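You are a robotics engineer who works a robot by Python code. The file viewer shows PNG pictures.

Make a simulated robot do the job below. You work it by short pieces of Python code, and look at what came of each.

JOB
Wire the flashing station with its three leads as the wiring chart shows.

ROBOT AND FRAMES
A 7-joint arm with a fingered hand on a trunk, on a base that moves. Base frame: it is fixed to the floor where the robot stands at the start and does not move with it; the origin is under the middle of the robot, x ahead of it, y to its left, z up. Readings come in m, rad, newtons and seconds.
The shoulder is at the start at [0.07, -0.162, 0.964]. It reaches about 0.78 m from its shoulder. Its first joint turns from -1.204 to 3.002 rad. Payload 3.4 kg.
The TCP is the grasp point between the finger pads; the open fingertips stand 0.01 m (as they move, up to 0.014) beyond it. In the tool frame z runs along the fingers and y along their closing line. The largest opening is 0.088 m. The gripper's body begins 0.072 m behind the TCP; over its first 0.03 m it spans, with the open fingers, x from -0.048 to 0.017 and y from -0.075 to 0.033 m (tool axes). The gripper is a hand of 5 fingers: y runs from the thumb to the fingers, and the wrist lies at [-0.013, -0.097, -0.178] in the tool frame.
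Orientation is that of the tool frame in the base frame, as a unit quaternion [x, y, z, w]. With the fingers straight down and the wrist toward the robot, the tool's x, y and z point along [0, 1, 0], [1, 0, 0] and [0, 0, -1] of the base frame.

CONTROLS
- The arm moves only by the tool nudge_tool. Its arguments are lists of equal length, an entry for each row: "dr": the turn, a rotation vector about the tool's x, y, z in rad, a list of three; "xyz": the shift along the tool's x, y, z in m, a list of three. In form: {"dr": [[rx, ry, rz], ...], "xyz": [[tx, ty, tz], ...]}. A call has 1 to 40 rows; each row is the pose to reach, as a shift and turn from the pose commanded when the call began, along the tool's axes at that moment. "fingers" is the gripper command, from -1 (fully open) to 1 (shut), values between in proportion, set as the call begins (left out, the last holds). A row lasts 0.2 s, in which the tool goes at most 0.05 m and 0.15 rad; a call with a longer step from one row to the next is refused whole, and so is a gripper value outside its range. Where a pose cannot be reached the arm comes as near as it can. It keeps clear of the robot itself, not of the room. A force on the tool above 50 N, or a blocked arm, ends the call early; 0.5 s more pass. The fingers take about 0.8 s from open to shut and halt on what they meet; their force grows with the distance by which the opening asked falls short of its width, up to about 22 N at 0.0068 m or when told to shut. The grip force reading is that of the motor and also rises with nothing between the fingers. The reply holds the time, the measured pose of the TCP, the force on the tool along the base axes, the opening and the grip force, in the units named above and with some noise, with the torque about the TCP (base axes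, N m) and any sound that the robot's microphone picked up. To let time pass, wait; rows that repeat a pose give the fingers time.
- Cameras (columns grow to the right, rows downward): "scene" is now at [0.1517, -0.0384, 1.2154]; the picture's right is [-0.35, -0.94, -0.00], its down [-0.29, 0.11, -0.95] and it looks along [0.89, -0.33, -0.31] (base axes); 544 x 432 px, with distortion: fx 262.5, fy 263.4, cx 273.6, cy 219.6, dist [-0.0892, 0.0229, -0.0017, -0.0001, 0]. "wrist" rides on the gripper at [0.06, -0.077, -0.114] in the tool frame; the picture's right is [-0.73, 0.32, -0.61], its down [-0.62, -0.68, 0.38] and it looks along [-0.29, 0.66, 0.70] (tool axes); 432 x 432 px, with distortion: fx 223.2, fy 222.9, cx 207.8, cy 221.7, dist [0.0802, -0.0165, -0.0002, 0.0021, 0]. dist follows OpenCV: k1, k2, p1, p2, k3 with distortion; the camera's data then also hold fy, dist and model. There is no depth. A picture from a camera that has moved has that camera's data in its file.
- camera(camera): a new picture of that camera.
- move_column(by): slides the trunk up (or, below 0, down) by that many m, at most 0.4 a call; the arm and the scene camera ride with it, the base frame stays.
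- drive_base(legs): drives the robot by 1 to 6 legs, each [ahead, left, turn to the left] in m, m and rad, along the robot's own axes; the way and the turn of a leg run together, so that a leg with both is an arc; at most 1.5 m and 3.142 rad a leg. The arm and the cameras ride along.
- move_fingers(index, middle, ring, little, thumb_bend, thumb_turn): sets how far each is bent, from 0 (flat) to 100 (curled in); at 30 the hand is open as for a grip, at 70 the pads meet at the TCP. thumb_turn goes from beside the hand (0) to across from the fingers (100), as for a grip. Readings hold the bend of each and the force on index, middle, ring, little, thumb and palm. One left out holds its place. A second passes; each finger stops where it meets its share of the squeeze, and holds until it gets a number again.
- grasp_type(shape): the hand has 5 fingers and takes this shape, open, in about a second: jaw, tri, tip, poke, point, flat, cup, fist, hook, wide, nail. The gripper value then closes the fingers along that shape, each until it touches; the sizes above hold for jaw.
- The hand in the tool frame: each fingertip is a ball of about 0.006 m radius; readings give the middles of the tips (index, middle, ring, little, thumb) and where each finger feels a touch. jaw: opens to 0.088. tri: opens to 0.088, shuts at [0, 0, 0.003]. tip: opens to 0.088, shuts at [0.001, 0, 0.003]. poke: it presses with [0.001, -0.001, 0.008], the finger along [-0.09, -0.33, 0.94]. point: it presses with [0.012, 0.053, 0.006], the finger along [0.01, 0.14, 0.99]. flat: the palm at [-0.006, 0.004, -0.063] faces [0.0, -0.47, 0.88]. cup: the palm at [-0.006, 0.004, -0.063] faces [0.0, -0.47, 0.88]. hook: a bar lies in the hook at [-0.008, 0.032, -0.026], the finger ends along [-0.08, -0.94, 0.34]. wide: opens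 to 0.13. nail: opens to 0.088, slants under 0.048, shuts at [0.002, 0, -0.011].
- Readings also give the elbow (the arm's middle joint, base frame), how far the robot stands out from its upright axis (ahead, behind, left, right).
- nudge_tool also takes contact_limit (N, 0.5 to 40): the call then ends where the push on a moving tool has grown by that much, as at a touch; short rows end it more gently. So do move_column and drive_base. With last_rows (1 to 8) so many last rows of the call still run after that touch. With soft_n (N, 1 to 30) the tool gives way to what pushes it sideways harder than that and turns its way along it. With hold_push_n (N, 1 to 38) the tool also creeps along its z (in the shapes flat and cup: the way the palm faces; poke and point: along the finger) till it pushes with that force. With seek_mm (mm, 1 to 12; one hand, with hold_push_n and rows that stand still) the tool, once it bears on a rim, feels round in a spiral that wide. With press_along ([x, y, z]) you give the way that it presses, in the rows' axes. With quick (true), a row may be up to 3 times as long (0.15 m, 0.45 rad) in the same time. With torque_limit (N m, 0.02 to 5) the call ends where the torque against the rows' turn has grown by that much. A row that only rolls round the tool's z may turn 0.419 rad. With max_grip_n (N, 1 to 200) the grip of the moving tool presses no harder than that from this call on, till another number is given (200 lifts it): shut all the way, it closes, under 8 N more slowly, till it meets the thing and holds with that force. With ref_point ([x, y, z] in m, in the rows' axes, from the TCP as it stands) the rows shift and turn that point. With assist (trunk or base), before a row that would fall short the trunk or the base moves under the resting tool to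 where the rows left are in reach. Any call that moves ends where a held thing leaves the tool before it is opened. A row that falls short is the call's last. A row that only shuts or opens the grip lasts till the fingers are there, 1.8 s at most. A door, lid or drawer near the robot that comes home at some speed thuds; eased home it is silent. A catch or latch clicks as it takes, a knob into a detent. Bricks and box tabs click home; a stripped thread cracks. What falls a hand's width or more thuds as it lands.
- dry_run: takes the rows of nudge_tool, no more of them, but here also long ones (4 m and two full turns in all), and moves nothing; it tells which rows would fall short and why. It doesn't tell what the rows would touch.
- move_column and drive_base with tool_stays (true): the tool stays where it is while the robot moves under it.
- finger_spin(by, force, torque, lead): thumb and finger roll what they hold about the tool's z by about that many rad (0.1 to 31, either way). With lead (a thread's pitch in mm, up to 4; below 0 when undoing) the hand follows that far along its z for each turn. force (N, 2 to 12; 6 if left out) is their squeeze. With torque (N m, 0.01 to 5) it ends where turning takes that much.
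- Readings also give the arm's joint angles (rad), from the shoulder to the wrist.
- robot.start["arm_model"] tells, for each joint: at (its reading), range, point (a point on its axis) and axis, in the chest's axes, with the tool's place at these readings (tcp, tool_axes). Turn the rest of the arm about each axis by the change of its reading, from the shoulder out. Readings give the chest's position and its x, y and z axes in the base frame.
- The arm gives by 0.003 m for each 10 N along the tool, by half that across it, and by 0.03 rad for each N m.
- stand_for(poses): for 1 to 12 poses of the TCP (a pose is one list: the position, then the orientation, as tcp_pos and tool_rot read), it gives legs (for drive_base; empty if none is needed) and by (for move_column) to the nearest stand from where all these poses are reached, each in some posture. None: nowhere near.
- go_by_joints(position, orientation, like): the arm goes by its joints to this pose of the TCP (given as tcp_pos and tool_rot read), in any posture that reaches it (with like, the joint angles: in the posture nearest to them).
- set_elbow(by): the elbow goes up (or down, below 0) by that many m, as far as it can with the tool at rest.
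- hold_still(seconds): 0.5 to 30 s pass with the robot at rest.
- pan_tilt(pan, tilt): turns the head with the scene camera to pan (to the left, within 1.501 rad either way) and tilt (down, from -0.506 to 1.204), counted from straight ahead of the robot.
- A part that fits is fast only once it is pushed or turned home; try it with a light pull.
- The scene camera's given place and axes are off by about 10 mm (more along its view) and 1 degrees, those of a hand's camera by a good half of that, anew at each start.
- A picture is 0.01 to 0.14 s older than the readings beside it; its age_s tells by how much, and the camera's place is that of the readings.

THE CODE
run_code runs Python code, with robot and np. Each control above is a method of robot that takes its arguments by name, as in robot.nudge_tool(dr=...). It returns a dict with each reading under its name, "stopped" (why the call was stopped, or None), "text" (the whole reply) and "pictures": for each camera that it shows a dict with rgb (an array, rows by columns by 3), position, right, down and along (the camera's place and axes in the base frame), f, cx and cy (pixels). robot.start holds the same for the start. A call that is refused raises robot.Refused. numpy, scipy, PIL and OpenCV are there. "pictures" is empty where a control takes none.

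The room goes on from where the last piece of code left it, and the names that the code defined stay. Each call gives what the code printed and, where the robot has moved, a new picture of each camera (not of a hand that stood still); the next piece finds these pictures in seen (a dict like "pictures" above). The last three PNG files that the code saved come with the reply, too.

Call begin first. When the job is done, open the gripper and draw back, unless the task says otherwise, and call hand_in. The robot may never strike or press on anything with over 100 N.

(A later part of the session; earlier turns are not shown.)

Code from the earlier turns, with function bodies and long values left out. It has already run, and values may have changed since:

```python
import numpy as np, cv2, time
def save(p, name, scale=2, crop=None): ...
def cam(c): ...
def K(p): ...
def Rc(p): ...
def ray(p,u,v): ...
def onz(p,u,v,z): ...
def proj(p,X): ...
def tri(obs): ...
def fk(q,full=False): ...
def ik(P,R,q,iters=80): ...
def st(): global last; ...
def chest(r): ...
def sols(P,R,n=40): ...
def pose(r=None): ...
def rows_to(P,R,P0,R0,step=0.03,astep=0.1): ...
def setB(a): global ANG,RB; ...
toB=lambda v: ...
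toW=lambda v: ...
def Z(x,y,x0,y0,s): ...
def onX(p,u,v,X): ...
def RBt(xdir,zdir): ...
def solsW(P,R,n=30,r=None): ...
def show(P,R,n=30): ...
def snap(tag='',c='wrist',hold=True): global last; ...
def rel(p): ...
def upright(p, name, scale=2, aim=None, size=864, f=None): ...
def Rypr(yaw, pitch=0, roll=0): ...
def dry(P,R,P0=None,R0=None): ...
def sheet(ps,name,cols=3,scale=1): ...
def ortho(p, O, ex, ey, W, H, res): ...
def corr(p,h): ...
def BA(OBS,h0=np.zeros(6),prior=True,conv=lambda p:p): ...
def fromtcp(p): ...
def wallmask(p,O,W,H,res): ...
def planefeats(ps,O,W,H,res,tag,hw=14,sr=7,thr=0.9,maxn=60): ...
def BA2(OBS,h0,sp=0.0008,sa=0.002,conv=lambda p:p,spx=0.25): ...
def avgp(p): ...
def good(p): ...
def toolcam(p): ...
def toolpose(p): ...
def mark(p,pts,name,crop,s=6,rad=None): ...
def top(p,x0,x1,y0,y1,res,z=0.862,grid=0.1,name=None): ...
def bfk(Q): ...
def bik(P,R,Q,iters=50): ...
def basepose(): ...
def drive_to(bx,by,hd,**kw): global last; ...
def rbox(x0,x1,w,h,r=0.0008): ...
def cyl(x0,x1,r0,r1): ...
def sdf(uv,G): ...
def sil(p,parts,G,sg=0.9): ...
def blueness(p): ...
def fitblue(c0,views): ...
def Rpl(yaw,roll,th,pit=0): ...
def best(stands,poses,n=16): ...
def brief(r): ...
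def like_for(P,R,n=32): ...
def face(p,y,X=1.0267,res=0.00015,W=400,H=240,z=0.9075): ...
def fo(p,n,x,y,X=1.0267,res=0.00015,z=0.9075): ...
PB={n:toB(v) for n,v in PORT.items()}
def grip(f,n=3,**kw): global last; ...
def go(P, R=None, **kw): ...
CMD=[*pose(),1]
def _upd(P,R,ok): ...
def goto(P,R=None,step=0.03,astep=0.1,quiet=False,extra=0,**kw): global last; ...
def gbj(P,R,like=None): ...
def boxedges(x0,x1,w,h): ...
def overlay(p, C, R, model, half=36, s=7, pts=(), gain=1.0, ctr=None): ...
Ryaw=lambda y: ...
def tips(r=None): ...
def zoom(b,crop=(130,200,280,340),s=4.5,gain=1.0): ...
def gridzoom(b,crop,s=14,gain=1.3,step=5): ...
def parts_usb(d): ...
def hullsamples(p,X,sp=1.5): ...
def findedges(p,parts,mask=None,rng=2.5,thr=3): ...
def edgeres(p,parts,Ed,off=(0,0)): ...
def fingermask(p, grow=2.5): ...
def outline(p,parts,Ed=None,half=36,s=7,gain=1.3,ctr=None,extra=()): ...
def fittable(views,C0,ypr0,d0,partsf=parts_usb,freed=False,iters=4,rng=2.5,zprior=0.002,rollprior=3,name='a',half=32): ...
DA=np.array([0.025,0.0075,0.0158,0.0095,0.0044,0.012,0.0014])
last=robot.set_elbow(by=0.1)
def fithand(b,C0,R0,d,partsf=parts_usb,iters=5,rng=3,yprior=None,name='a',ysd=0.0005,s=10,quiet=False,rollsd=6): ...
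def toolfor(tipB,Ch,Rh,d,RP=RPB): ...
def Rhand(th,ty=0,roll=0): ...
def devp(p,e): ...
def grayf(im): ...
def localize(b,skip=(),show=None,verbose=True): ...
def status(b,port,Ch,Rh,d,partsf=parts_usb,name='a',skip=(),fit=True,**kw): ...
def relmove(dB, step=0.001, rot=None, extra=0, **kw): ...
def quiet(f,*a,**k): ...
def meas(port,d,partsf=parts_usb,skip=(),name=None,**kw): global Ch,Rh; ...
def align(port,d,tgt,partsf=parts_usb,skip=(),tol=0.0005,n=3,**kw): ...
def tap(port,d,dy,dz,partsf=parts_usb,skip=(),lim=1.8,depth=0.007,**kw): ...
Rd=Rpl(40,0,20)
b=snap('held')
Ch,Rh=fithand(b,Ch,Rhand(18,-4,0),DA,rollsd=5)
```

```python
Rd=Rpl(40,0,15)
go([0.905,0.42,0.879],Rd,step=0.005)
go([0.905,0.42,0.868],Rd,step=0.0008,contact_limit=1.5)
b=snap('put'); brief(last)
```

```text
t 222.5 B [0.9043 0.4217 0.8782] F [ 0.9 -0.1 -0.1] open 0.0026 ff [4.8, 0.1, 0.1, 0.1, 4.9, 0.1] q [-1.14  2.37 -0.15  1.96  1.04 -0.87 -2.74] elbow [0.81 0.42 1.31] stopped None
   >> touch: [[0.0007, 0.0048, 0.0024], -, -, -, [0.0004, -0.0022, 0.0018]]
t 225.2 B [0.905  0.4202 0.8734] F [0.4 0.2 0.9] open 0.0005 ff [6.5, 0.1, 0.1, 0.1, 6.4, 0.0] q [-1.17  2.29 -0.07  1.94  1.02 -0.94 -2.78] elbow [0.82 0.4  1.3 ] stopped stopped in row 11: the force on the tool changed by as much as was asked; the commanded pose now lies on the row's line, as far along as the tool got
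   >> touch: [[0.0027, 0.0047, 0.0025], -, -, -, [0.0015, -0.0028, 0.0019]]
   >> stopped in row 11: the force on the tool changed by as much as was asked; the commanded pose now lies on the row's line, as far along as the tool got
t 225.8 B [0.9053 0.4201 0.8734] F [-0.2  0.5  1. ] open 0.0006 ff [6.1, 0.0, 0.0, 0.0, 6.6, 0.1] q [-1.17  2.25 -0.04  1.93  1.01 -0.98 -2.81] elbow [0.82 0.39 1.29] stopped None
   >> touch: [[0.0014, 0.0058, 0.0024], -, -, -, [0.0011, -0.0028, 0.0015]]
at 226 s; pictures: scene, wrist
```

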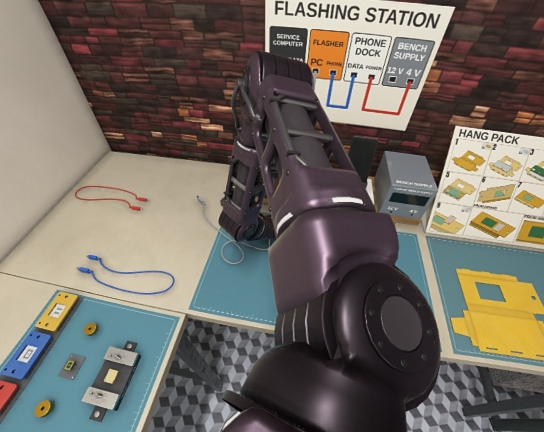

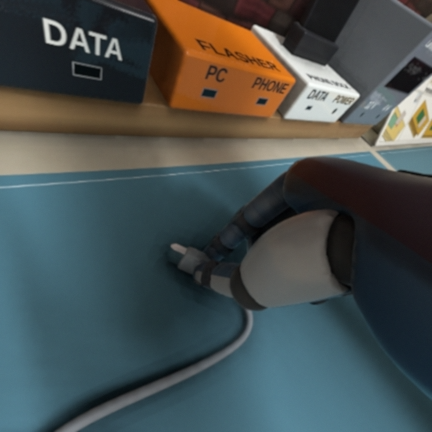

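```python
grip(0.7,4); grip(0.45,4,max_grip_n=200)
go([0.91,0.43,0.93],Rpl(40,0,25),step=0.01); k1=snap('grey')
go([0.92,0.46,0.97],Rpl(45,0,25),step=0.02)
last=robot.grasp_type(shape='tri'); print(last['fingertips'],last['bend'],last['opening'])
grip(0.5); print(last['fingertips'],last['bend'],last['opening']); t1=snap('tri')
grip(0.8); print(last['fingertips'],last['bend'],last['opening']); t2=snap('tri')
sheet([zoom(x,(130,170,310,350),3.5,1.4) for x in (k1,t1,t2)],'a',3)
```

```text
t 227.7 B [0.9049 0.421  0.8733] F [-0.1 -0.   0. ] open 0.014 ff [0.1, 0.0, 0.0, 0.0, 0.0, 0.1] q [-1.17  2.25 -0.04  1.93  1.01 -0.98 -2.81] elbow [0.82 0.39 1.29] stopped None
t 229.1 B [0.9049 0.421  0.8733] F [ 0.  -0.1  0. ] open 0.0214 ff [0.1, 0.1, 0.1, 0.0, 0.1, 0.0] q [-1.17  2.25 -0.04  1.93  1.01 -0.98 -2.81] elbow [0.82 0.39 1.29] stopped None
t 230.8 B [0.9083 0.4303 0.9296] F [-0.1  0.1 -1.2] open 0.0214 ff [0.1, 0.0, 0.1, 0.1, 0.0, 0.0] q [-0.92  2.23 -0.16  2.12  0.88 -1.12 -2.65] elbow [0.82 0.37 1.33] stopped None
t 232.4 B [0.9193 0.4591 0.9715] F [-0.6 -0.1 -0.8] open 0.0214 ff [0.1, 0.1, 0.0, 0.0, 0.0, 0.0] q [-0.76  2.31 -0.22  2.12  0.94 -1.05 -2.8 ] elbow [0.81 0.37 1.37] stopped None
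[[0.0071, 0.0495, 0.0028], [-0.0094, 0.0446, 0.0039], [-0.0209, -0.0056, -0.0473], [-0.0309, -0.007, -0.0531], [0.0002, -0.049, 0.0006]] [31.0, 35.0, 95.0, 96.0, 35.0, 99.0] 0.0789
t 235.3 B [0.9192 0.4591 0.9714] F [ 0.  -0.   0.1] open 0.0218 ff [0.0, 0.1, 0.1, 0.0, 0.0, 0.1] q [-0.76  2.31 -0.22  2.12  0.94 -1.05 -2.8 ] elbow [0.81 0.37 1.37] stopped None
[[0.0087, 0.0175, 0.0029], [-0.0065, 0.0165, 0.0026], [-0.0208, -0.006, -0.0463], [-0.0299, -0.0072, -0.0508], [-0.0002, -0.0177, 0.0031]] [60.0, 60.0, 95.0, 96.0, 61.0, 100.0] 0.0218
t 237.3 B [0.9192 0.4591 0.9714] F [-0.  -0.1  0. ] open 0.0083 ff [0.0, 0.0, 0.0, 0.0, 0.0, 0.0] q [-0.76  2.31 -0.22  2.12  0.94 -1.05 -2.8 ] elbow [0.81 0.37 1.37] stopped None
[[0.0074, 0.0099, 0.0026], [-0.0069, 0.0095, 0.0018], [-0.0211, -0.0057, -0.0469], [-0.0311, -0.0072, -0.0516], [0.0, -0.0115, 0.0034]] [66.0, 66.0, 95.0, 96.0, 67.0, 100.0] 0.0083
at 238 s; pictures: scene, wrist, a.png
```

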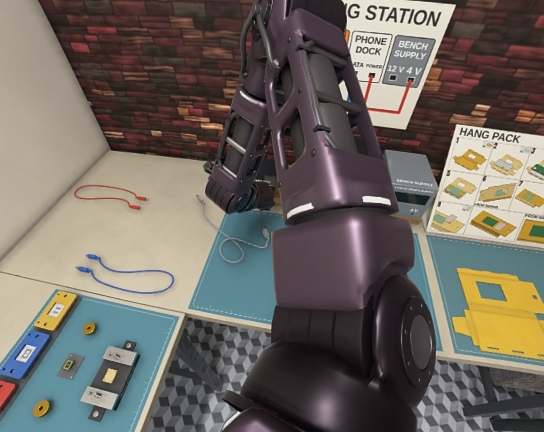

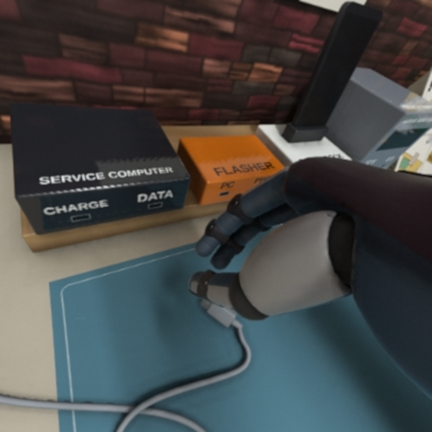

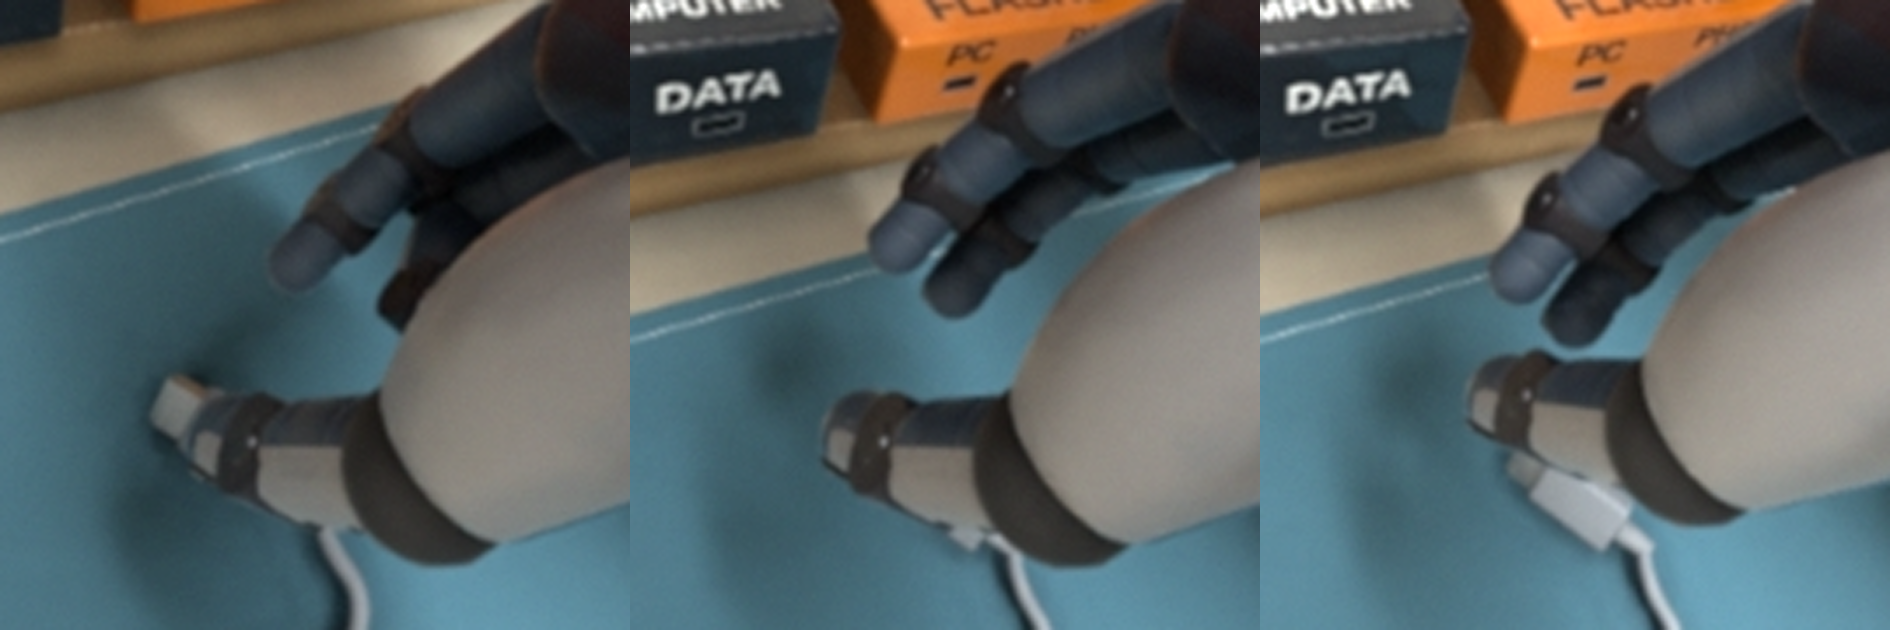

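```python
th=22
poses=[([0.905,0.42,0.872],Rpl(40,0,th)),([0.905,0.42,0.95],Rpl(40,0,th)),([0.92,0.45,0.95],Rpl(20,45,th)),([1.01,0.45,0.907],Rpl(0,90,th)),([1.0,0.645,0.872],Rpl(49,0,th)),([1.01,0.365,0.907],Rpl(0,90,th))]
stands=[(bx,by,hd,cz) for bx,by in ((0.36,0.27),(0.31,0.27),(0.36,0.18)) for hd in (45,60,75) for cz in (1.25,1.33,1.40)]
M,QQ=best(stands,poses,20)
for s_,m,q in zip(stands,M,QQ): print(s_,np.round(m,2),np.round(q[0],2),np.round(q[3],2))
```

```text
(0.36, 0.27, 45, 1.25) [ 0.06  0.02  0.43  0.98 -1.    1.03] [ 1.57  0.62 -2.41  1.73 -2.24  1.35  0.1 ] [ 0.6   1.05 -1.01  1.33 -1.42  0.29 -0.61]
(0.36, 0.27, 45, 1.33) [ 0.13  0.09  0.56  0.63 -1.    0.69] [ 1.3   0.56 -2.31  1.47 -2.35  1.28  0.08] [ 0.32  0.54 -0.09  0.98 -1.76  0.7  -1.1 ]
(0.36, 0.27, 45, 1.4) [ 0.24  0.12  0.67 -1.   -1.    0.08] [ 1.07  0.47 -2.21  1.15 -2.42  1.17  0.03] [ 0.77  0.49 -2.06  0.2  -2.35 -0.66  0.99]
(0.36, 0.27, 60, 1.25) [0.04 0.12 0.42 1.08 0.08 0.73] [ 1.61  0.98 -2.51  1.88  0.81 -1.37 -2.96] [ 0.12  1.36 -0.77  1.43 -0.04  0.11 -1.77]
(0.36, 0.27, 60, 1.33) [ 0.12  0.04  0.62  0.75 -1.    0.75] [ 1.25  0.91 -2.28  1.63 -2.44  1.3   0.19] [ 0.66  1.18 -1.64  1.1  -2.08 -0.37  0.45]
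(0.36, 0.27, 60, 1.4) [ 0.32  0.16  0.59  0.23 -1.    0.22] [ 0.12 -0.02  0.47  1.33 -0.76 -1.09  1.81] [ 0.59  0.87 -1.76  0.58 -2.18 -0.6   0.69]
(0.36, 0.27, 75, 1.25) [-1.    0.31  0.52  0.86  0.3   0.6 ] [ 1.25  1.46 -2.1   1.98 -2.49  1.41  0.09] [ 0.24  1.62 -1.44  1.43 -1.68 -0.55  0.27]
(0.36, 0.27, 75, 1.33) [ 0.15  0.12  0.63  0.76 -1.    0.67] [ 1.06  1.24 -2.14  1.72 -2.52  1.26  0.26] [-0.14  1.32 -0.97  1.11 -1.96 -0.52  0.41]
(0.36, 0.27, 75, 1.4) [ 0.3   0.28  0.55  0.25 -1.    0.08] [ 0.86  1.05 -2.1   1.43 -2.51  1.11  0.32] [ 0.26  1.03 -1.62  0.6  -1.9  -0.74  0.62]
(0.31, 0.27, 45, 1.25) [ 0.13  0.07  0.48  0.65 -1.    0.71] [ 1.52  0.68 -2.32  1.55 -2.26  1.29 -0.1 ] [ 0.56  0.83 -0.58  1.   -1.43  0.61 -0.93]
(0.31, 0.27, 45, 1.33) [ 0.22  0.13  0.62  0.08 -1.    0.23] [ 1.25  0.59 -2.21  1.28 -2.36  1.19 -0.11] [ 0.99  0.65 -2.16  0.43 -2.44 -0.61  1.09]
(0.31, 0.27, 45, 1.4) [ 0.37  0.26  0.75 -1.   -1.   -1.  ] [ 1.02  0.46 -2.12  0.92 -2.4   1.05 -0.17] [ 0.74  0.39 -0.11  0.03 -1.29  0.79 -1.96]
(0.31, 0.27, 60, 1.25) [ 0.17  0.08  0.48  0.78 -1.    0.78] [ 0.51 -0.23  0.95  1.71 -0.89 -1.16  1.08] [ 0.02  0.98 -0.03  1.13 -1.37  0.6  -0.96]
(0.31, 0.27, 60, 1.33) [ 0.22  0.08  0.69  0.35 -1.    0.34] [ 1.2   0.95 -2.18  1.46 -2.43  1.2   0.01] [ 0.82  1.03 -1.94  0.7  -2.27 -0.58  0.86]
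(0.31, 0.27, 60, 1.4) [ 0.4   0.28  0.83 -1.   -1.   -1.  ] [ 0.3  -0.    0.7   1.13 -0.86 -0.93  1.7 ] [ 0.56  0.62  0.4   0.03 -1.49  0.85 -1.99]
(0.31, 0.27, 75, 1.25) [ 0.09  0.38  0.74  0.79 -0.01  0.55] [ 1.17  1.48 -1.98  1.81 -2.46  1.33 -0.07] [ 0.61  1.53 -1.78  1.14 -2.03 -0.57  0.67]
(0.31, 0.27, 75, 1.33) [ 0.35  0.09  0.89  0.36 -1.    0.25] [ 0.35 -0.05  1.2   1.55 -0.76 -1.    1.22] [ 0.43  1.22 -1.77  0.71 -1.97 -0.74  0.76]
(0.31, 0.27, 75, 1.4) [ 0.4   0.36  0.86 -1.   -1.   -1.  ] [ 0.81  1.06 -2.02  1.25 -2.46  0.98  0.16] [ 0.31  0.81 -2.03  0.03 -1.83 -0.91  1.07]
(0.36, 0.18, 45, 1.25) [ 0.13  0.08  0.45  0.81 -1.    0.97] [ 1.55  0.35 -2.41  1.41 -2.02  1.28 -0.01] [ 1.04  0.86 -1.58  1.16 -1.43  0.14 -0.34]
(0.36, 0.18, 45, 1.33) [ 0.18  0.11  0.55  0.4  -1.    0.63] [ 0.45 -0.22  0.21  1.12 -0.98 -1.24  1.84] [ 1.06  0.62 -2.04  0.75 -2.26 -0.28  0.8 ]
(0.36, 0.18, 45, 1.4) [ 0.3   0.16  0.66 -1.   -1.   -1.  ] [ 1.    0.18 -2.1   0.67 -2.28  1.12 -0.24] [ 0.85  0.26 -2.47  0.03 -2.14 -0.61  1.19]
(0.36, 0.18, 60, 1.25) [ 0.06  0.    0.42  0.97 -1.    1.07] [ 1.56  0.74 -2.39  1.62 -2.14  1.35  0.09] [ 0.9   1.21 -1.56  1.32 -1.65 -0.02 -0.01]
(0.36, 0.18, 60, 1.33) [ 0.2   0.07  0.57  0.63 -1.    0.75] [ 0.39 -0.2   0.59  1.35 -1.   -1.18  1.67] [ 0.82  1.   -1.68  0.98 -2.13 -0.24  0.52]
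(0.36, 0.18, 60, 1.4) [ 0.27  0.19  0.71 -1.   -1.    0.22] [ 1.03  0.54 -2.15  1.01 -2.28  1.14  0.  ] [ 0.64  0.62 -1.34  0.26  0.25  0.52 -2.07]
(0.36, 0.18, 75, 1.25) [ 0.02  0.18  0.64  1.04 -1.    0.85] [ 1.52  1.16 -2.34  1.76 -2.26  1.4   0.11] [ 0.42  1.49 -1.33  1.39 -1.62 -0.26  0.14]
(0.36, 0.18, 75, 1.33) [ 0.16  0.02  0.67  0.71 -1.    0.76] [ 1.2   1.01 -2.21  1.51 -2.3   1.25  0.17] [ 0.64  1.25 -1.77  1.06 -1.68 -0.46  0.32]
(0.36, 0.18, 75, 1.4) [ 0.3   0.22  0.67  0.11 -1.    0.25] [ 0.39 -0.1   1.03  1.19 -1.07 -0.91  1.73] [ 0.48  0.9  -1.73  0.46 -1.98 -0.61  0.74]
at 238 s; pictures: none, as the robot has not moved
```

```python
def column(z,**kw):
    global last
    last=robot.move_column(by=float(z-last['chest position'][2]),**kw); brief(last); CMD[:]=[*pose(),1]; print('chest',last['chest position'][2])
grip(0.45)
gbj(toW([0.90,0.39,0.97]),Rpl(50,0,25),like=[1.2,1.3,-2.1,1.9,-2.5,1.26,0.1])
column(1.33,tool_stays=True)
go([0.90,0.37,0.92],Rpl(60,0,25)); k2=snap('grey')
go([0.895,0.405,0.895],Rpl(40,0,25),step=0.01); k3=snap('grey')
Ck,ypr,_=fittable([k2,k3],[0.917,0.432,0.869],[40,0,0],DA,rng=4,iters=6)
```

```text
t 239.0 B [0.9192 0.4591 0.9714] F [ 0.1  0.1 -0.4] open 0.0241 ff [0.0, 0.0, 0.0, 0.0, 0.0, 0.0] q [-0.76  2.31 -0.22  2.12  0.94 -1.05 -2.8 ] elbow [0.81 0.37 1.37] stopped None
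t 243.2 B [0.8995 0.3899 0.971 ] F [-0.1  0.1 -0.6] open 0.0241 ff [0.0, 0.1, 0.1, 0.0, 0.1, 0.1] q [-0.3   1.99 -0.61  2.34 -2.51  1.28  0.19] elbow [0.83 0.25 1.35] stopped None
t 246.0 B [0.8992 0.3896 0.9706] F [-0.3 -0.6  0.1] open 0.0241 ff [0.1, 0.1, 0.1, 0.1, 0.1, 0.1] q [-0.54  1.59 -0.34  2.15 -2.72  1.43  0.02] elbow [0.84 0.21 1.31] stopped None
chest 1.3273
would fall short: row 2 (row 2: joint 5 at its end (1 is at the shoulder); short by 0.027 m and 0.087 rad; another posture of the arm reaches the last pose; with assist the robot looks for a place from which the rows are in reach)
fingertips at the last pose, as now bent (base frame): [[0.918, -0.374, 0.92], [0.906, -0.377, 0.914], [0.867, -0.364, 0.953], [0.856, -0.366, 0.953], [0.902, -0.34, 0.917]]
Traceback (most recent call last):
  File "code66", line 8, in <module>
    go([0.90,0.37,0.92],Rpl(60,0,25)); k2=snap('grey')
    ~~^^^^^^^^^^^^^^^^^^^^^^^^^^^^^^^
  File "code40", line 9, in go
    if not t.startswith('every'): print(t); raise RuntimeError('not in reach')
                                            ^^^^^^^^^^^^^^^^^^^^^^^^^^^^^^^^^^
RuntimeError: not in reach
at 246 s; pictures: scene, wrist
```

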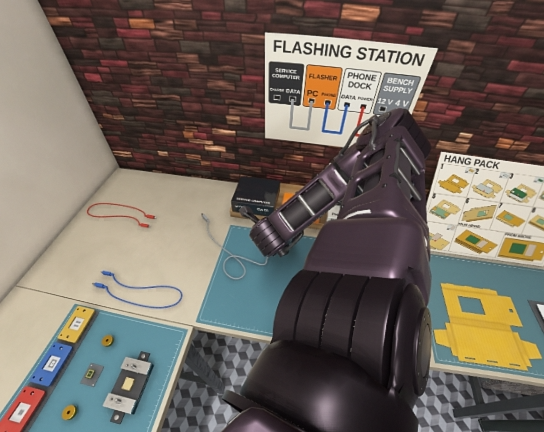

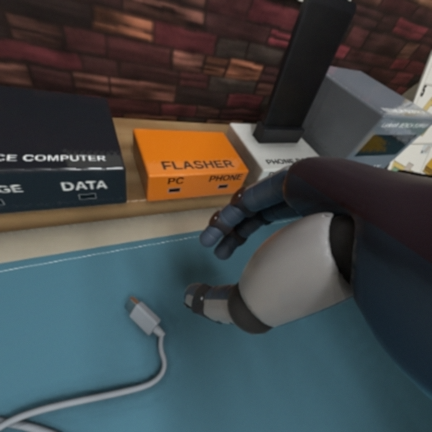

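```python
k2=snap('grey')
print(dry(toW([0.905,0.42,0.873]),Rpl(40,0,22)))
go([0.895,0.40,0.905],Rpl(38,0,22),step=0.01); k3=snap('grey')
Ck,ypr,_=fittable([k2,k3],[0.917,0.432,0.869],[40,0,0],DA,rng=4,iters=6)
```

```text
would fall short: row 1, 2, 3 (row 1: joint 1 at its end (1 is at the shoulder); short by 0.016 m and 0.035 rad; another posture of the arm reaches the last pose; with assist the robot looks for a place from which the rows are in reach)
fingertips at the last pose, as now bent (base frame): [[0.95, -0.344, 0.872], [0.937, -0.344, 0.867], [0.907, -0.318, 0.908], [0.896, -0.316, 0.909], [0.946, -0.307, 0.869]]
would fall short: row 1, 2 (row 1: joint 1 at its end (1 is at the shoulder); short by 0.016 m and 0.052 rad; another posture of the arm reaches the last pose; with assist the robot looks for a place from which the rows are in reach)
fingertips at the last pose, as now bent (base frame): [[0.928, -0.352, 0.904], [0.915, -0.351, 0.899], [0.886, -0.324, 0.94], [0.875, -0.322, 0.941], [0.926, -0.315, 0.901]]
Traceback (most recent call last):
  File "code67", line 4, in <module>
    go([0.895,0.40,0.905],Rpl(38,0,22),step=0.01); k3=snap('grey')
    ~~^^^^^^^^^^^^^^^^^^^^^^^^^^^^^^^^^^^^^^^^^^^
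  File "code40", line 9, in go
    if not t.startswith('every'): print(t); raise RuntimeError('not in reach')
                                            ^^^^^^^^^^^^^^^^^^^^^^^^^^^^^^^^^^
RuntimeError: not in reach
at 246 s; pictures: scene, wrist
```

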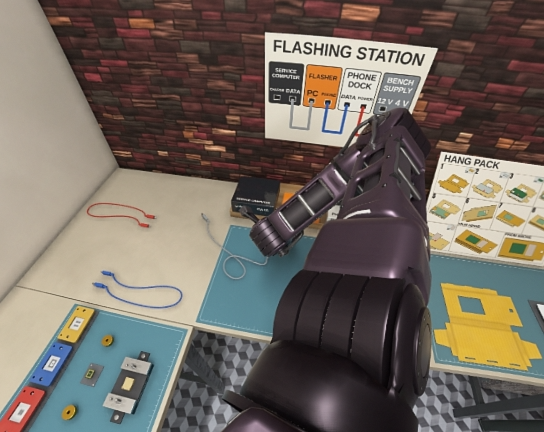

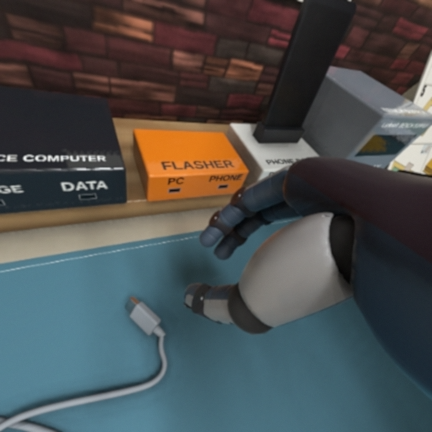

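```python
drive_to(0.31,0.27,55); CMD[:]=[*pose(),1]
column(1.36)
m,q=like_for([0.90,0.39,0.95],Rpl(50,0,25)); print(m,q)
m,q=like_for([0.905,0.42,0.873],Rpl(40,0,22)); print(m,q)
gbj(toW([0.90,0.39,0.96]),Rpl(55,0,25),like=[1.3,0.8,-2.2,1.5,-2.4,1.2,-0.1])
print(dry(toW([0.905,0.42,0.873]),Rpl(40,0,22)))
go([0.90,0.37,0.92],Rpl(65,0,25)); k3=snap('grey')
go([0.895,0.405,0.90],Rpl(40,0,22),step=0.01); k4=snap('grey')
Ck,ypr,_=fittable([k2,k3,k4],[0.917,0.432,0.869],[40,0,0],DA,rng=4,iters=6)
```

```text
t 248.6 B [0.8639 0.2327 0.971 ] F [0.6 0.3 0.2] open 0.0241 ff [0.1, 0.1, 0.0, 0.1, 0.0, 0.0] q [-0.54  1.59 -0.35  2.15 -2.72  1.43  0.02] elbow [0.75 0.08 1.31] stopped None
base [ 0.311  0.272 55.235] [0.334, 0.261, 0.261, 0.538] [0.4133, -0.0223, 1.3261]
t 249.6 B [0.8629 0.2303 1.0051] F [-0.3  0.  -0.1] open 0.0241 ff [0.1, 0.1, 0.0, 0.0, 0.1, 0.0] q [-0.54  1.59 -0.35  2.15 -2.72  1.43  0.02] elbow [0.75 0.08 1.34] stopped None
chest 1.3614
0.17206687634602424 [ 1.2964  1.0928 -2.1914  1.7432 -2.6665  1.2417 -0.0648]
0.26872768701794114 [ 1.1282  0.7835 -2.1608  1.2929 -2.4239  1.145  -0.0165]
t 253.7 B [0.8997 0.3915 0.9591] F [ 0.4 -0.3  0.9] open 0.0241 ff [0.1, 0.0, 0.1, 0.1, 0.1, 0.0] q [ 1.39  1.13 -2.27  1.81 -2.71  1.21 -0.1 ] elbow [0.79 0.2  1.31] stopped None
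every row is in reach
fingertips at the last pose, as now bent (base frame): [[0.949, -0.346, 0.874], [0.936, -0.345, 0.869], [0.906, -0.319, 0.91], [0.895, -0.317, 0.91], [0.945, -0.308, 0.871]]
would fall short: row 2 (row 2: joint 5 at its end (1 is at the shoulder); short by 0.014 m and 0.052 rad; another posture of the arm reaches the last pose; with assist the robot looks for a place from which the rows are in reach)
fingertips at the last pose, as now bent (base frame): [[0.918, -0.374, 0.921], [0.906, -0.378, 0.915], [0.866, -0.368, 0.955], [0.855, -0.371, 0.955], [0.898, -0.342, 0.918]]
Traceback (most recent call last):
  File "code68", line 8, in <module>
    go([0.90,0.37,0.92],Rpl(65,0,25)); k3=snap('grey')
    ~~^^^^^^^^^^^^^^^^^^^^^^^^^^^^^^^
  File "code40", line 9, in go
    if not t.startswith('every'): print(t); raise RuntimeError('not in reach')
                                            ^^^^^^^^^^^^^^^^^^^^^^^^^^^^^^^^^^
RuntimeError: not in reach
at 254 s; pictures: scene, wrist
```

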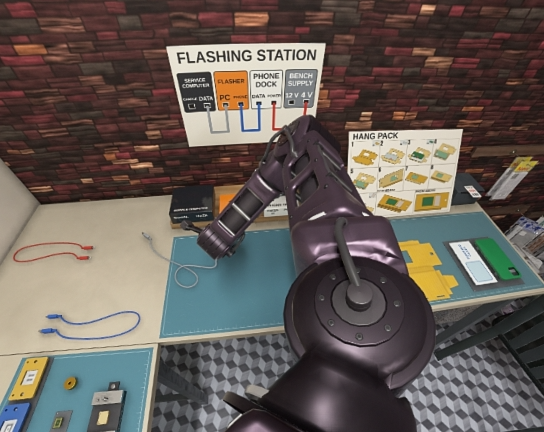

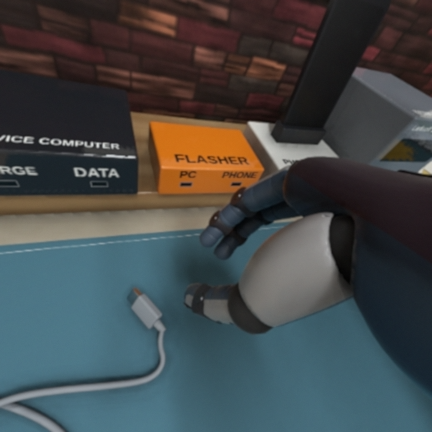

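```python
k3=snap('grey')
go([0.895,0.405,0.90],Rpl(40,0,22),step=0.01); k4=snap('grey')
Ck,ypr,_=fittable([k2,k3,k4],[0.917,0.432,0.869],[40,0,0],DA,rng=4,iters=6)
```

```text
t 256.1 B [0.8939 0.4048 0.9004] F [-0.1 -0.3 -0.9] open 0.0241 ff [0.0, 0.0, 0.0, 0.1, 0.1, 0.0] q [ 1.21  0.89 -2.19  1.52 -2.47  1.24  0.03] elbow [0.78 0.27 1.27] stopped None
C [0.9197 0.4278 0.8695] ypr [31.965  -1.0997 29.353 ] dims [24.9998  7.4994 15.7994  9.4999  4.4009 12.001   1.4001] off [ 0.4 -1.2 -0.6  0.3  0.2  0.3]
at 257 s; pictures: scene, wrist, a.png
```

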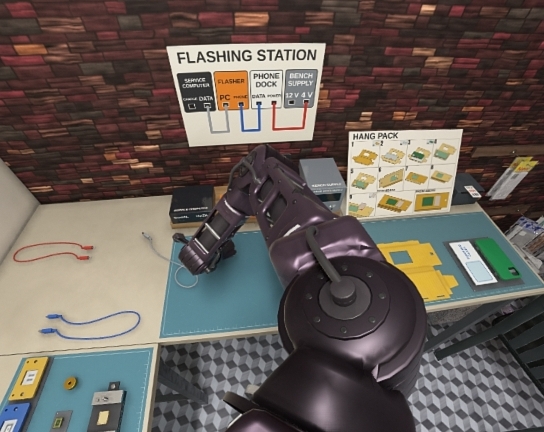

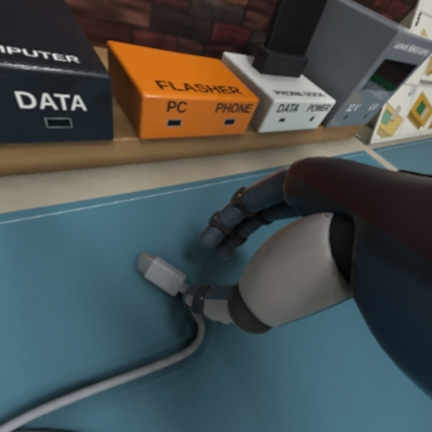

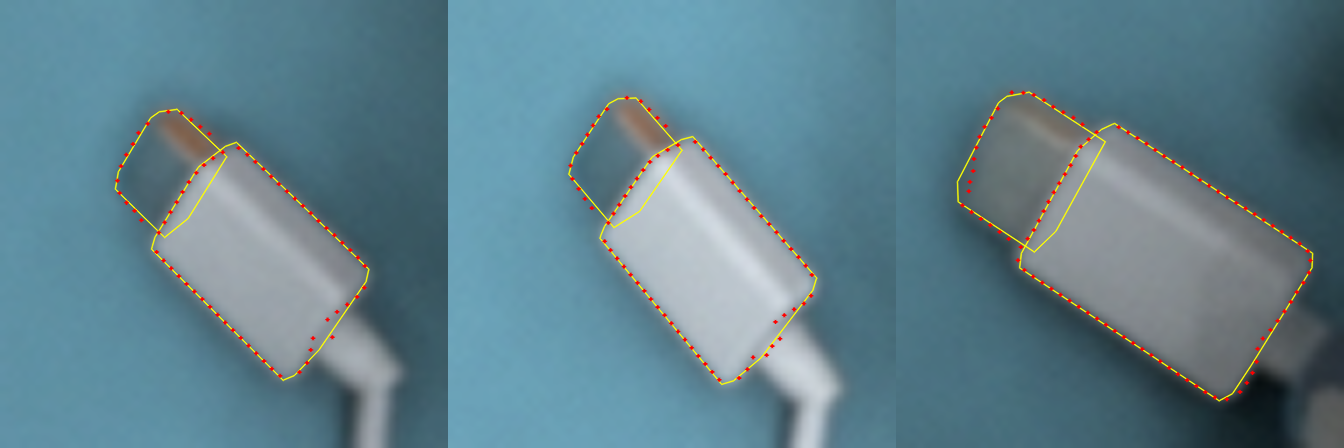

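```python
def graspP(C,yaw,back,z):
    y=np.radians(yaw); return np.array([C[0]-back*np.cos(y),C[1]-back*np.sin(y),z])
CMD[:]=[*toolpose(k4),2]
Rg=Rpl(32,0,22); Pg=graspP(Ck,32,0.0155,0.8735)+[-0.0005,0.0008,0]
go(Pg+[0,0,0.022],Rg,step=0.01)
go(Pg,Rg,step=0.002,contact_limit=2.5); k5=snap('grey'); print(toB(toolpose(k5)[0]),Pg)
grip(0.65,3); tips(); k6=snap('grey')
sheet([zoom(x,gain=1.5) for x in (k5,k6)],'a',2)
```

```text
t 257.6 B [0.9066 0.4205 0.8949] F [0.2 0.2 0.3] open 0.0241 ff [0.0, 0.0, 0.0, 0.0, 0.0, 0.1] q [ 1.19  0.8  -2.13  1.35 -2.32  1.27  0.02] elbow [0.77 0.29 1.26] stopped None
t 260.3 B [0.9068 0.4204 0.8735] F [0.2 0.1 0.5] open 0.0241 ff [0.1, 0.0, 0.0, 0.1, 0.0, 0.1] q [ 1.13  0.76 -2.12  1.25 -2.32  1.22  0.02] elbow [0.76 0.3  1.24] stopped None
[0.9074 0.4193 0.8738] [0.9061 0.4203 0.8735]
t 261.8 B [0.9068 0.4205 0.8736] F [ 0.3 -0.1  0.2] open 0.0155 ff [0.0, 0.0, 0.0, 0.0, 0.0, 0.0] q [ 1.13  0.76 -2.12  1.25 -2.32  1.22  0.02] elbow [0.76 0.3  1.24] stopped None
   tips [0.0075, 0.0141, 0.0025] [-0.0004, -0.0144, 0.0033] gf 0.1 bend [63.0, 63.0, 95.0, 96.0, 63.0, 100.0]
at 262 s; pictures: scene, wrist, a.png
```

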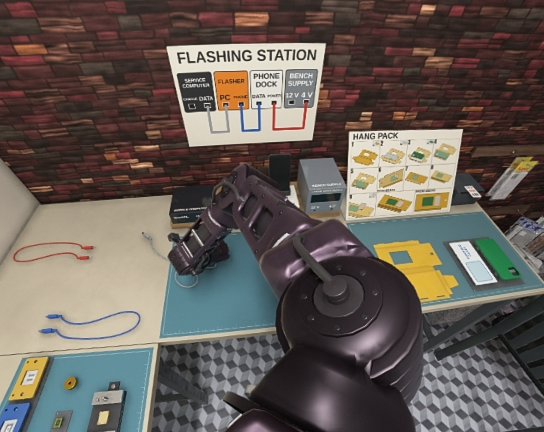

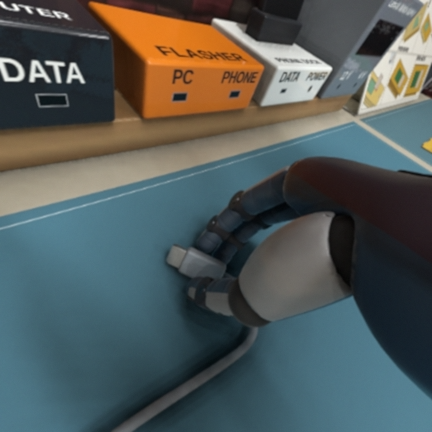

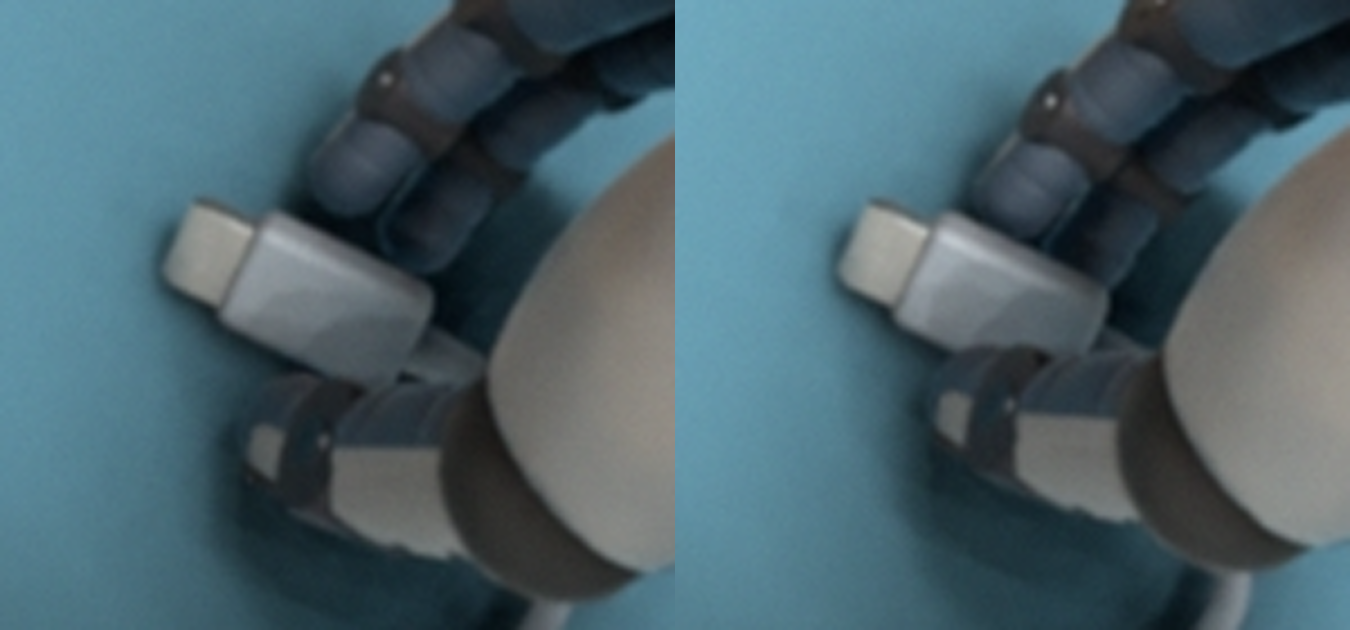

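```python
ims=[]
for f in (0.74,0.82,0.92):
    grip(f,3); print('   ',[last['fingertips'][i] for i in (0,1,4)],last['grip_force']); ims.append(snap('grey'))
sheet([zoom(x,(140,210,260,320),4,gain=1.5) for x in ims],'a',3)
```

```text
t 263.5 B [0.9068 0.4204 0.8737] F [-0.2  0.1 -0. ] open 0.012 ff [3.1, 2.8, 0.1, 0.1, 5.7, 0.0] q [ 1.13  0.76 -2.12  1.25 -2.32  1.22  0.02] elbow [0.76 0.3  1.24] stopped None
   >> touch: [[0.0067, 0.0072, 0.0004], [-0.0068, 0.0051, 0.0011], -, -, [0.0, -0.0028, 0.0023]]
    [[0.0068, 0.0107, 0.0018], [-0.0084, 0.0094, 0.0022], [-0.0003, -0.0073, 0.0015]] 7.4
t 265.4 B [0.9068 0.4204 0.8737] F [ 0.  -0.1  0.3] open 0.0083 ff [0.7, 0.7, 0.0, 0.0, 1.4, 0.0] q [ 1.13  0.76 -2.12  1.25 -2.32  1.22  0.02] elbow [0.76 0.3  1.24] stopped None
   >> touch: [[0.0068, 0.0046, 0.0022], [-0.007, 0.0036, 0.0028], -, -, [-0.0002, -0.0029, 0.0031]]
    [[0.0074, 0.0103, 0.0035], [-0.0073, 0.0083, 0.004], [-0.0002, -0.0092, 0.0021]] 1.8
t 267.2 B [0.9068 0.4205 0.8735] F [ 0.1  0.3 -0. ] open 0.0078 ff [5.0, 5.4, 0.1, 0.1, 10.5, 0.1] q [ 1.13  0.76 -2.12  1.25 -2.32  1.22  0.02] elbow [0.76 0.3  1.24] stopped None
   >> touch: [[0.0074, 0.0054, 0.0014], [-0.0062, 0.0052, 0.0011], -, -, [-0.0004, -0.003, 0.0026]]
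    [[0.0067, 0.0102, 0.0036], [-0.0074, 0.008, 0.0028], [0.0001, -0.007, 0.0008]] 12.8
at 268 s; pictures: scene, wrist, a.png
```

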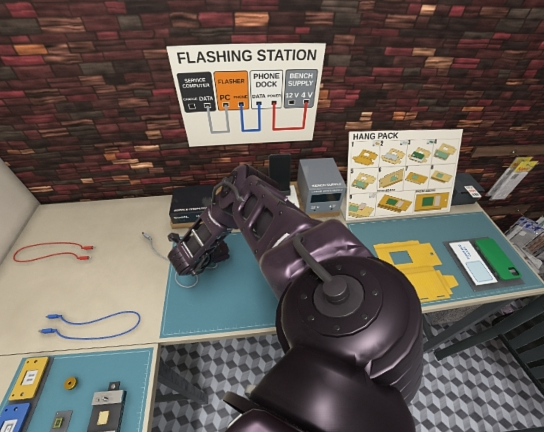

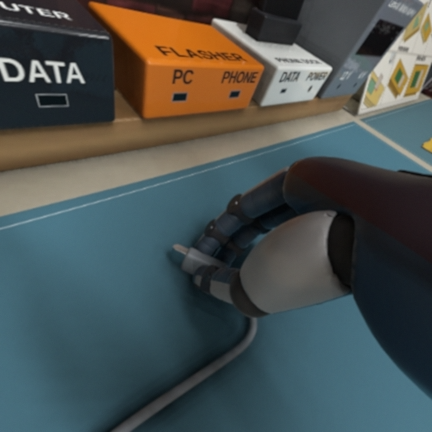

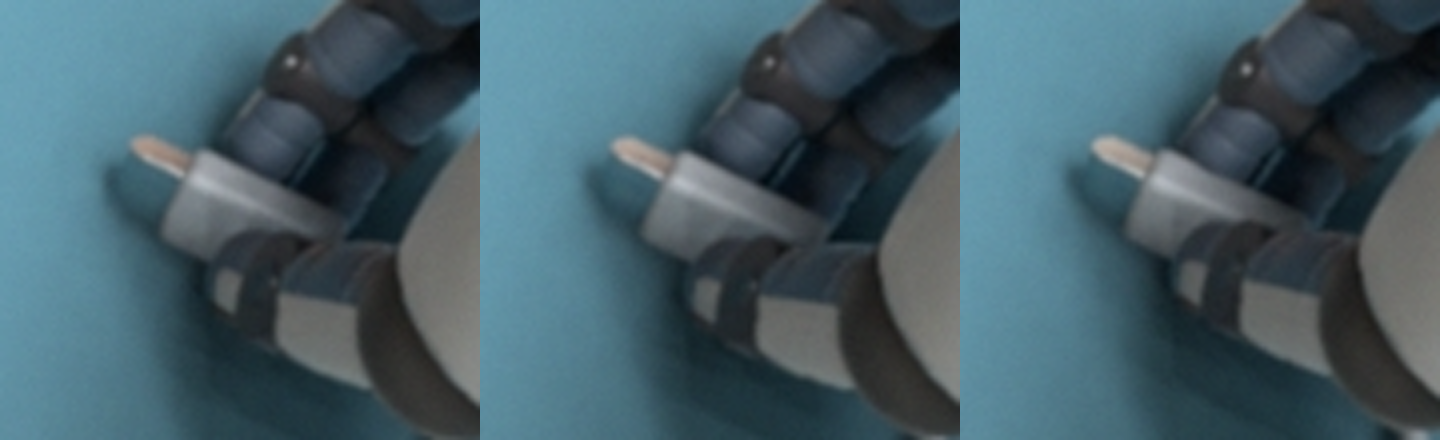

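```python
go(Pg+[0,0,0.03],Rg,step=0.008)
ims=[]; Ch=np.array([0.0145,0.001,0.0105]); Rh=Rhand(22,0,5)
b=snap('held'); ims.append(b); Ch,Rh=fithand(b,Ch,Rh,DA,name='b')
grip(1.0,4); print('   ',[last['fingertips'][i] for i in (0,1,4)],last['grip_force'])
b=snap('held'); ims.append(b); Ch,Rh=fithand(b,Ch,Rh,DA,name='c')
robot.hold_still(seconds=2)
b=snap('held'); ims.append(b); Ch,Rh=fithand(b,Ch,Rh,DA,name=None); brief(last)
sheet([zoom(x,(140,210,260,320),4,gain=1.5) for x in ims],'a',3)
```

```text
t 269.1 B [0.9051 0.4197 0.9038] F [-0.2  0.2  0.1] open 0.0056 ff [4.3, 4.6, 0.0, 0.1, 8.9, 0.1] q [ 1.2   0.82 -2.12  1.38 -2.33  1.29  0.01] elbow [0.78 0.29 1.26] stopped None
   >> touch: [[0.0059, 0.0055, 0.0036], [-0.0073, 0.0054, 0.0027], -, -, [0.0005, -0.0034, 0.0025]]
C [0.0117 0.0003 0.0101] tip [0.0206 0.0001 0.0132] theta 19.4 toward +y -1.4 roll 8.2 pinch in plug [-0.0106 -0.0001  0.0041] sd [0.2 0.4 0.7 1.3 1.4 1.1] rms 0.34
t 270.9 B [0.905  0.4198 0.9036] F [ 0.1  0.  -0.3] open 0.006 ff [10.5, 8.7, 0.0, 0.0, 19.0, 0.0] q [ 1.2   0.82 -2.12  1.38 -2.33  1.29  0.01] elbow [0.78 0.29 1.26] stopped None
   >> touch: [[0.0055, 0.0058, 0.0015], [-0.0105, 0.0044, 0.0022], -, -, [-0.001, -0.0034, 0.001]]
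    [[0.0058, 0.0091, 0.0035], [-0.0097, 0.0073, 0.0036], [-0.0001, -0.0056, 0.0017]] 22.5
C [0.0101 0.0023 0.011 ] tip [0.0189 0.0035 0.0146] theta 22.3 toward +y 7.3 roll 8.4 pinch in plug [-0.0099 -0.      0.0051] sd [0.3 0.4 0.6 1.4 1.3 1.4] rms 0.35
C [0.0097 0.0019 0.0109] tip [0.0185 0.0027 0.0144] theta 21.7 toward +y 5.0 roll 8.4 pinch in plug [-0.0096  0.      0.0051] sd [0.3 0.4 0.6 1.4 1.4 1.5] rms 0.37
t 273.9 B [0.905  0.4197 0.9036] F [-0.2  0.2  0.3] open 0.0054 ff [10.0, 10.1, 0.1, 0.0, 20.2, 0.0] q [ 1.2   0.82 -2.12  1.38 -2.33  1.29  0.01] elbow [0.78 0.29 1.26] stopped None
   >> touch: [[0.0054, 0.0055, 0.0024], [-0.0095, 0.0048, 0.0023], -, -, [-0.0019, -0.0029, 0.0024]]
at 274 s; pictures: scene, wrist, b.png, c.png, a.png
```

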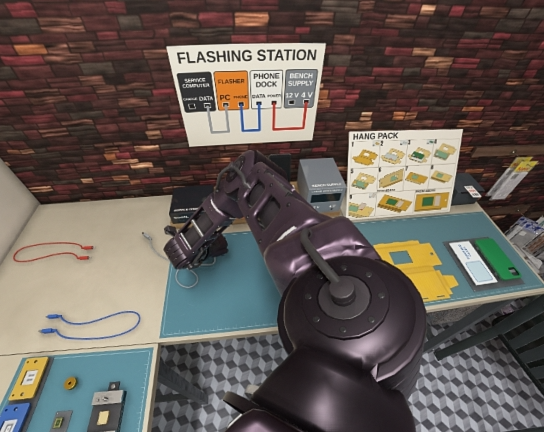

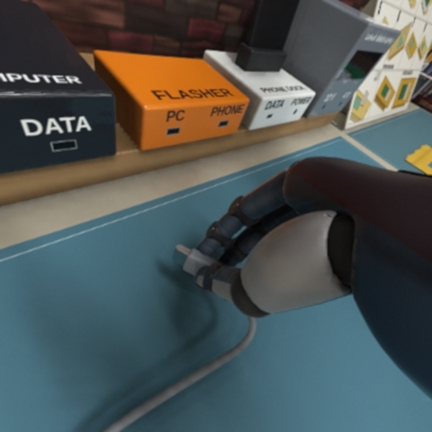

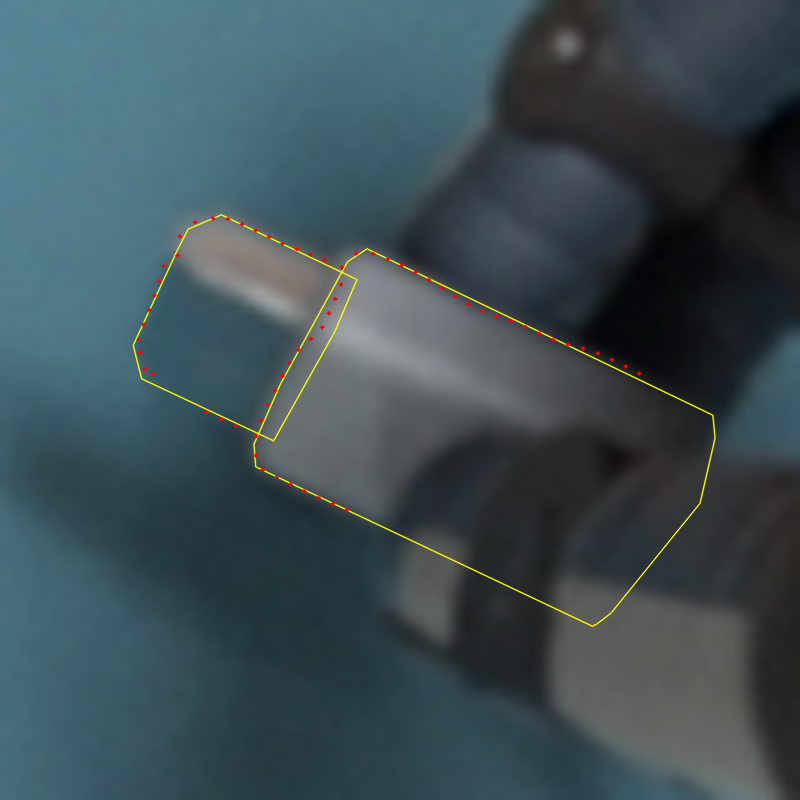

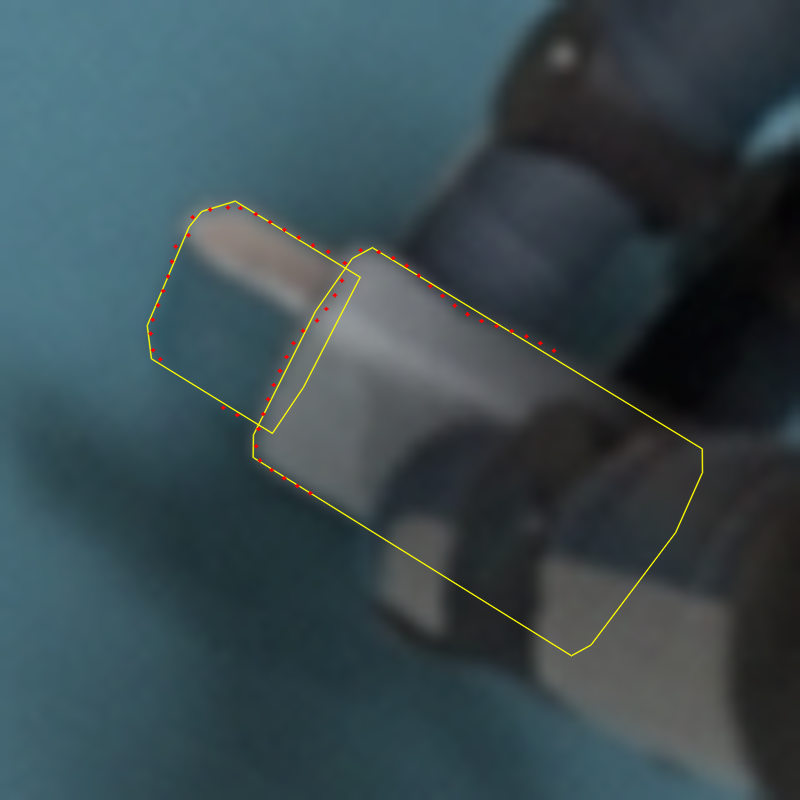

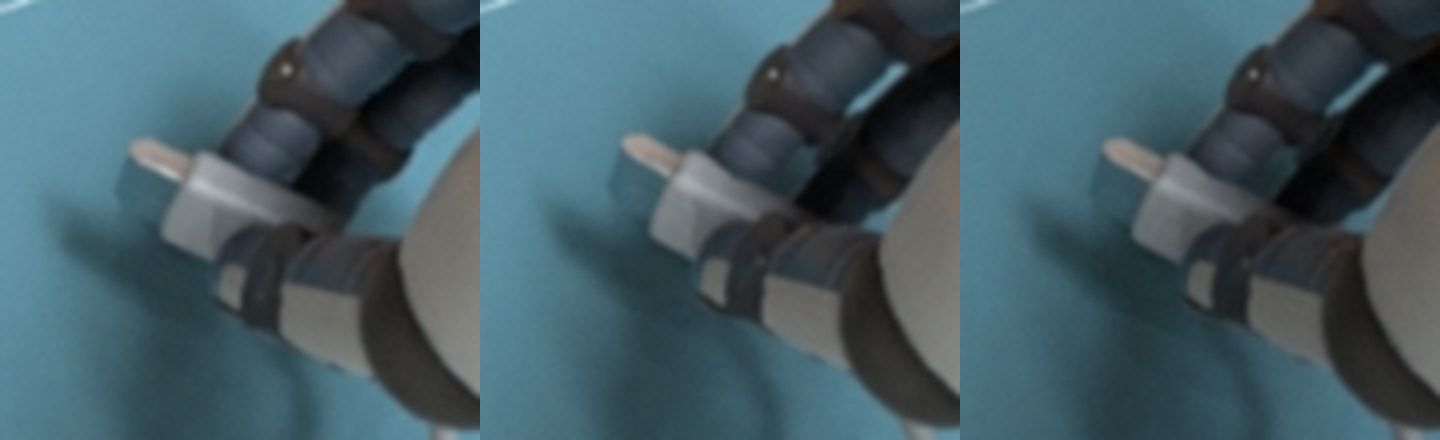

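```python
def tips(r=None):
    r=r or last; print('   tips',[r['fingertips'][i] for i in (0,1,4)],'gf',r['grip_force'])
go([0.91,0.43,0.96],Rpl(20,45,22),step=0.015,astep=0.08)
column(1.25,tool_stays=True)
Pi,Ri=toolfor(PB['cd']+[-0.07,0,0.04],Ch,Rh,DA)
go(Pi,Ri,step=0.015,astep=0.08); tips()
b=snap('held'); Ch,Rh=fithand(b,Ch,Rh,DA)
```

```text
t 276.6 B [0.9099 0.4298 0.9602] F [-1.1  0.2 -0.4] open 0.0043 ff [10.9, 9.7, 0.0, 0.1, 20.5, 0.1] q [ 1.22  1.24 -1.92  1.57 -2.06  0.67 -0.05] elbow [0.78 0.17 1.31] stopped None
   >> touch: [[0.0063, 0.0057, 0.003], [-0.0073, 0.0044, 0.002], -, -, [-0.0007, -0.0016, 0.0021]]
t 279.0 B [0.9106 0.429  0.9597] F [ 0.6 -0.2 -0.7] open 0.0022 ff [16.2, 7.2, 0.0, 0.0, 23.6, 0.0] q [ 1.5   1.41 -1.87  1.8  -1.92  0.99 -0.18] elbow [0.78 0.13 1.23] stopped None
   >> touch: [[0.0104, 0.0096, 0.0042], [-0.0082, -0.0004, 0.001], -, -, [0.0071, -0.0005, 0.0018]]
chest 1.2481
t 281.2 B [0.934  0.4457 0.9488] F [-0.6  0.5  0.4] open 0.0022 ff [15.9, 7.5, 0.0, 0.1, 23.3, 0.0] q [ 1.14  1.47 -1.78  1.74 -2.6   0.22  0.8 ] elbow [0.76 0.11 1.22] stopped None
   >> touch: [[0.0089, 0.0086, 0.0038], [-0.0076, 0.0003, 0.0004], -, -, [0.0068, -0.0005, 0.0024]]
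   tips [[0.0098, 0.0113, 0.0047], [-0.0099, 0.0032, 0.001], [0.0082, -0.004, 0.0011]] gf 22.4
C [0.01   0.003  0.0076] tip [0.0189 0.005  0.0104] theta 17.0 toward +y 12.1 roll 13.8 pinch in plug [-0.0022 -0.0001  0.0044] sd [0.2 0.4 0.6 2.3 3.  2.7] rms 0.44
at 282 s; pictures: scene, wrist, a.png
```

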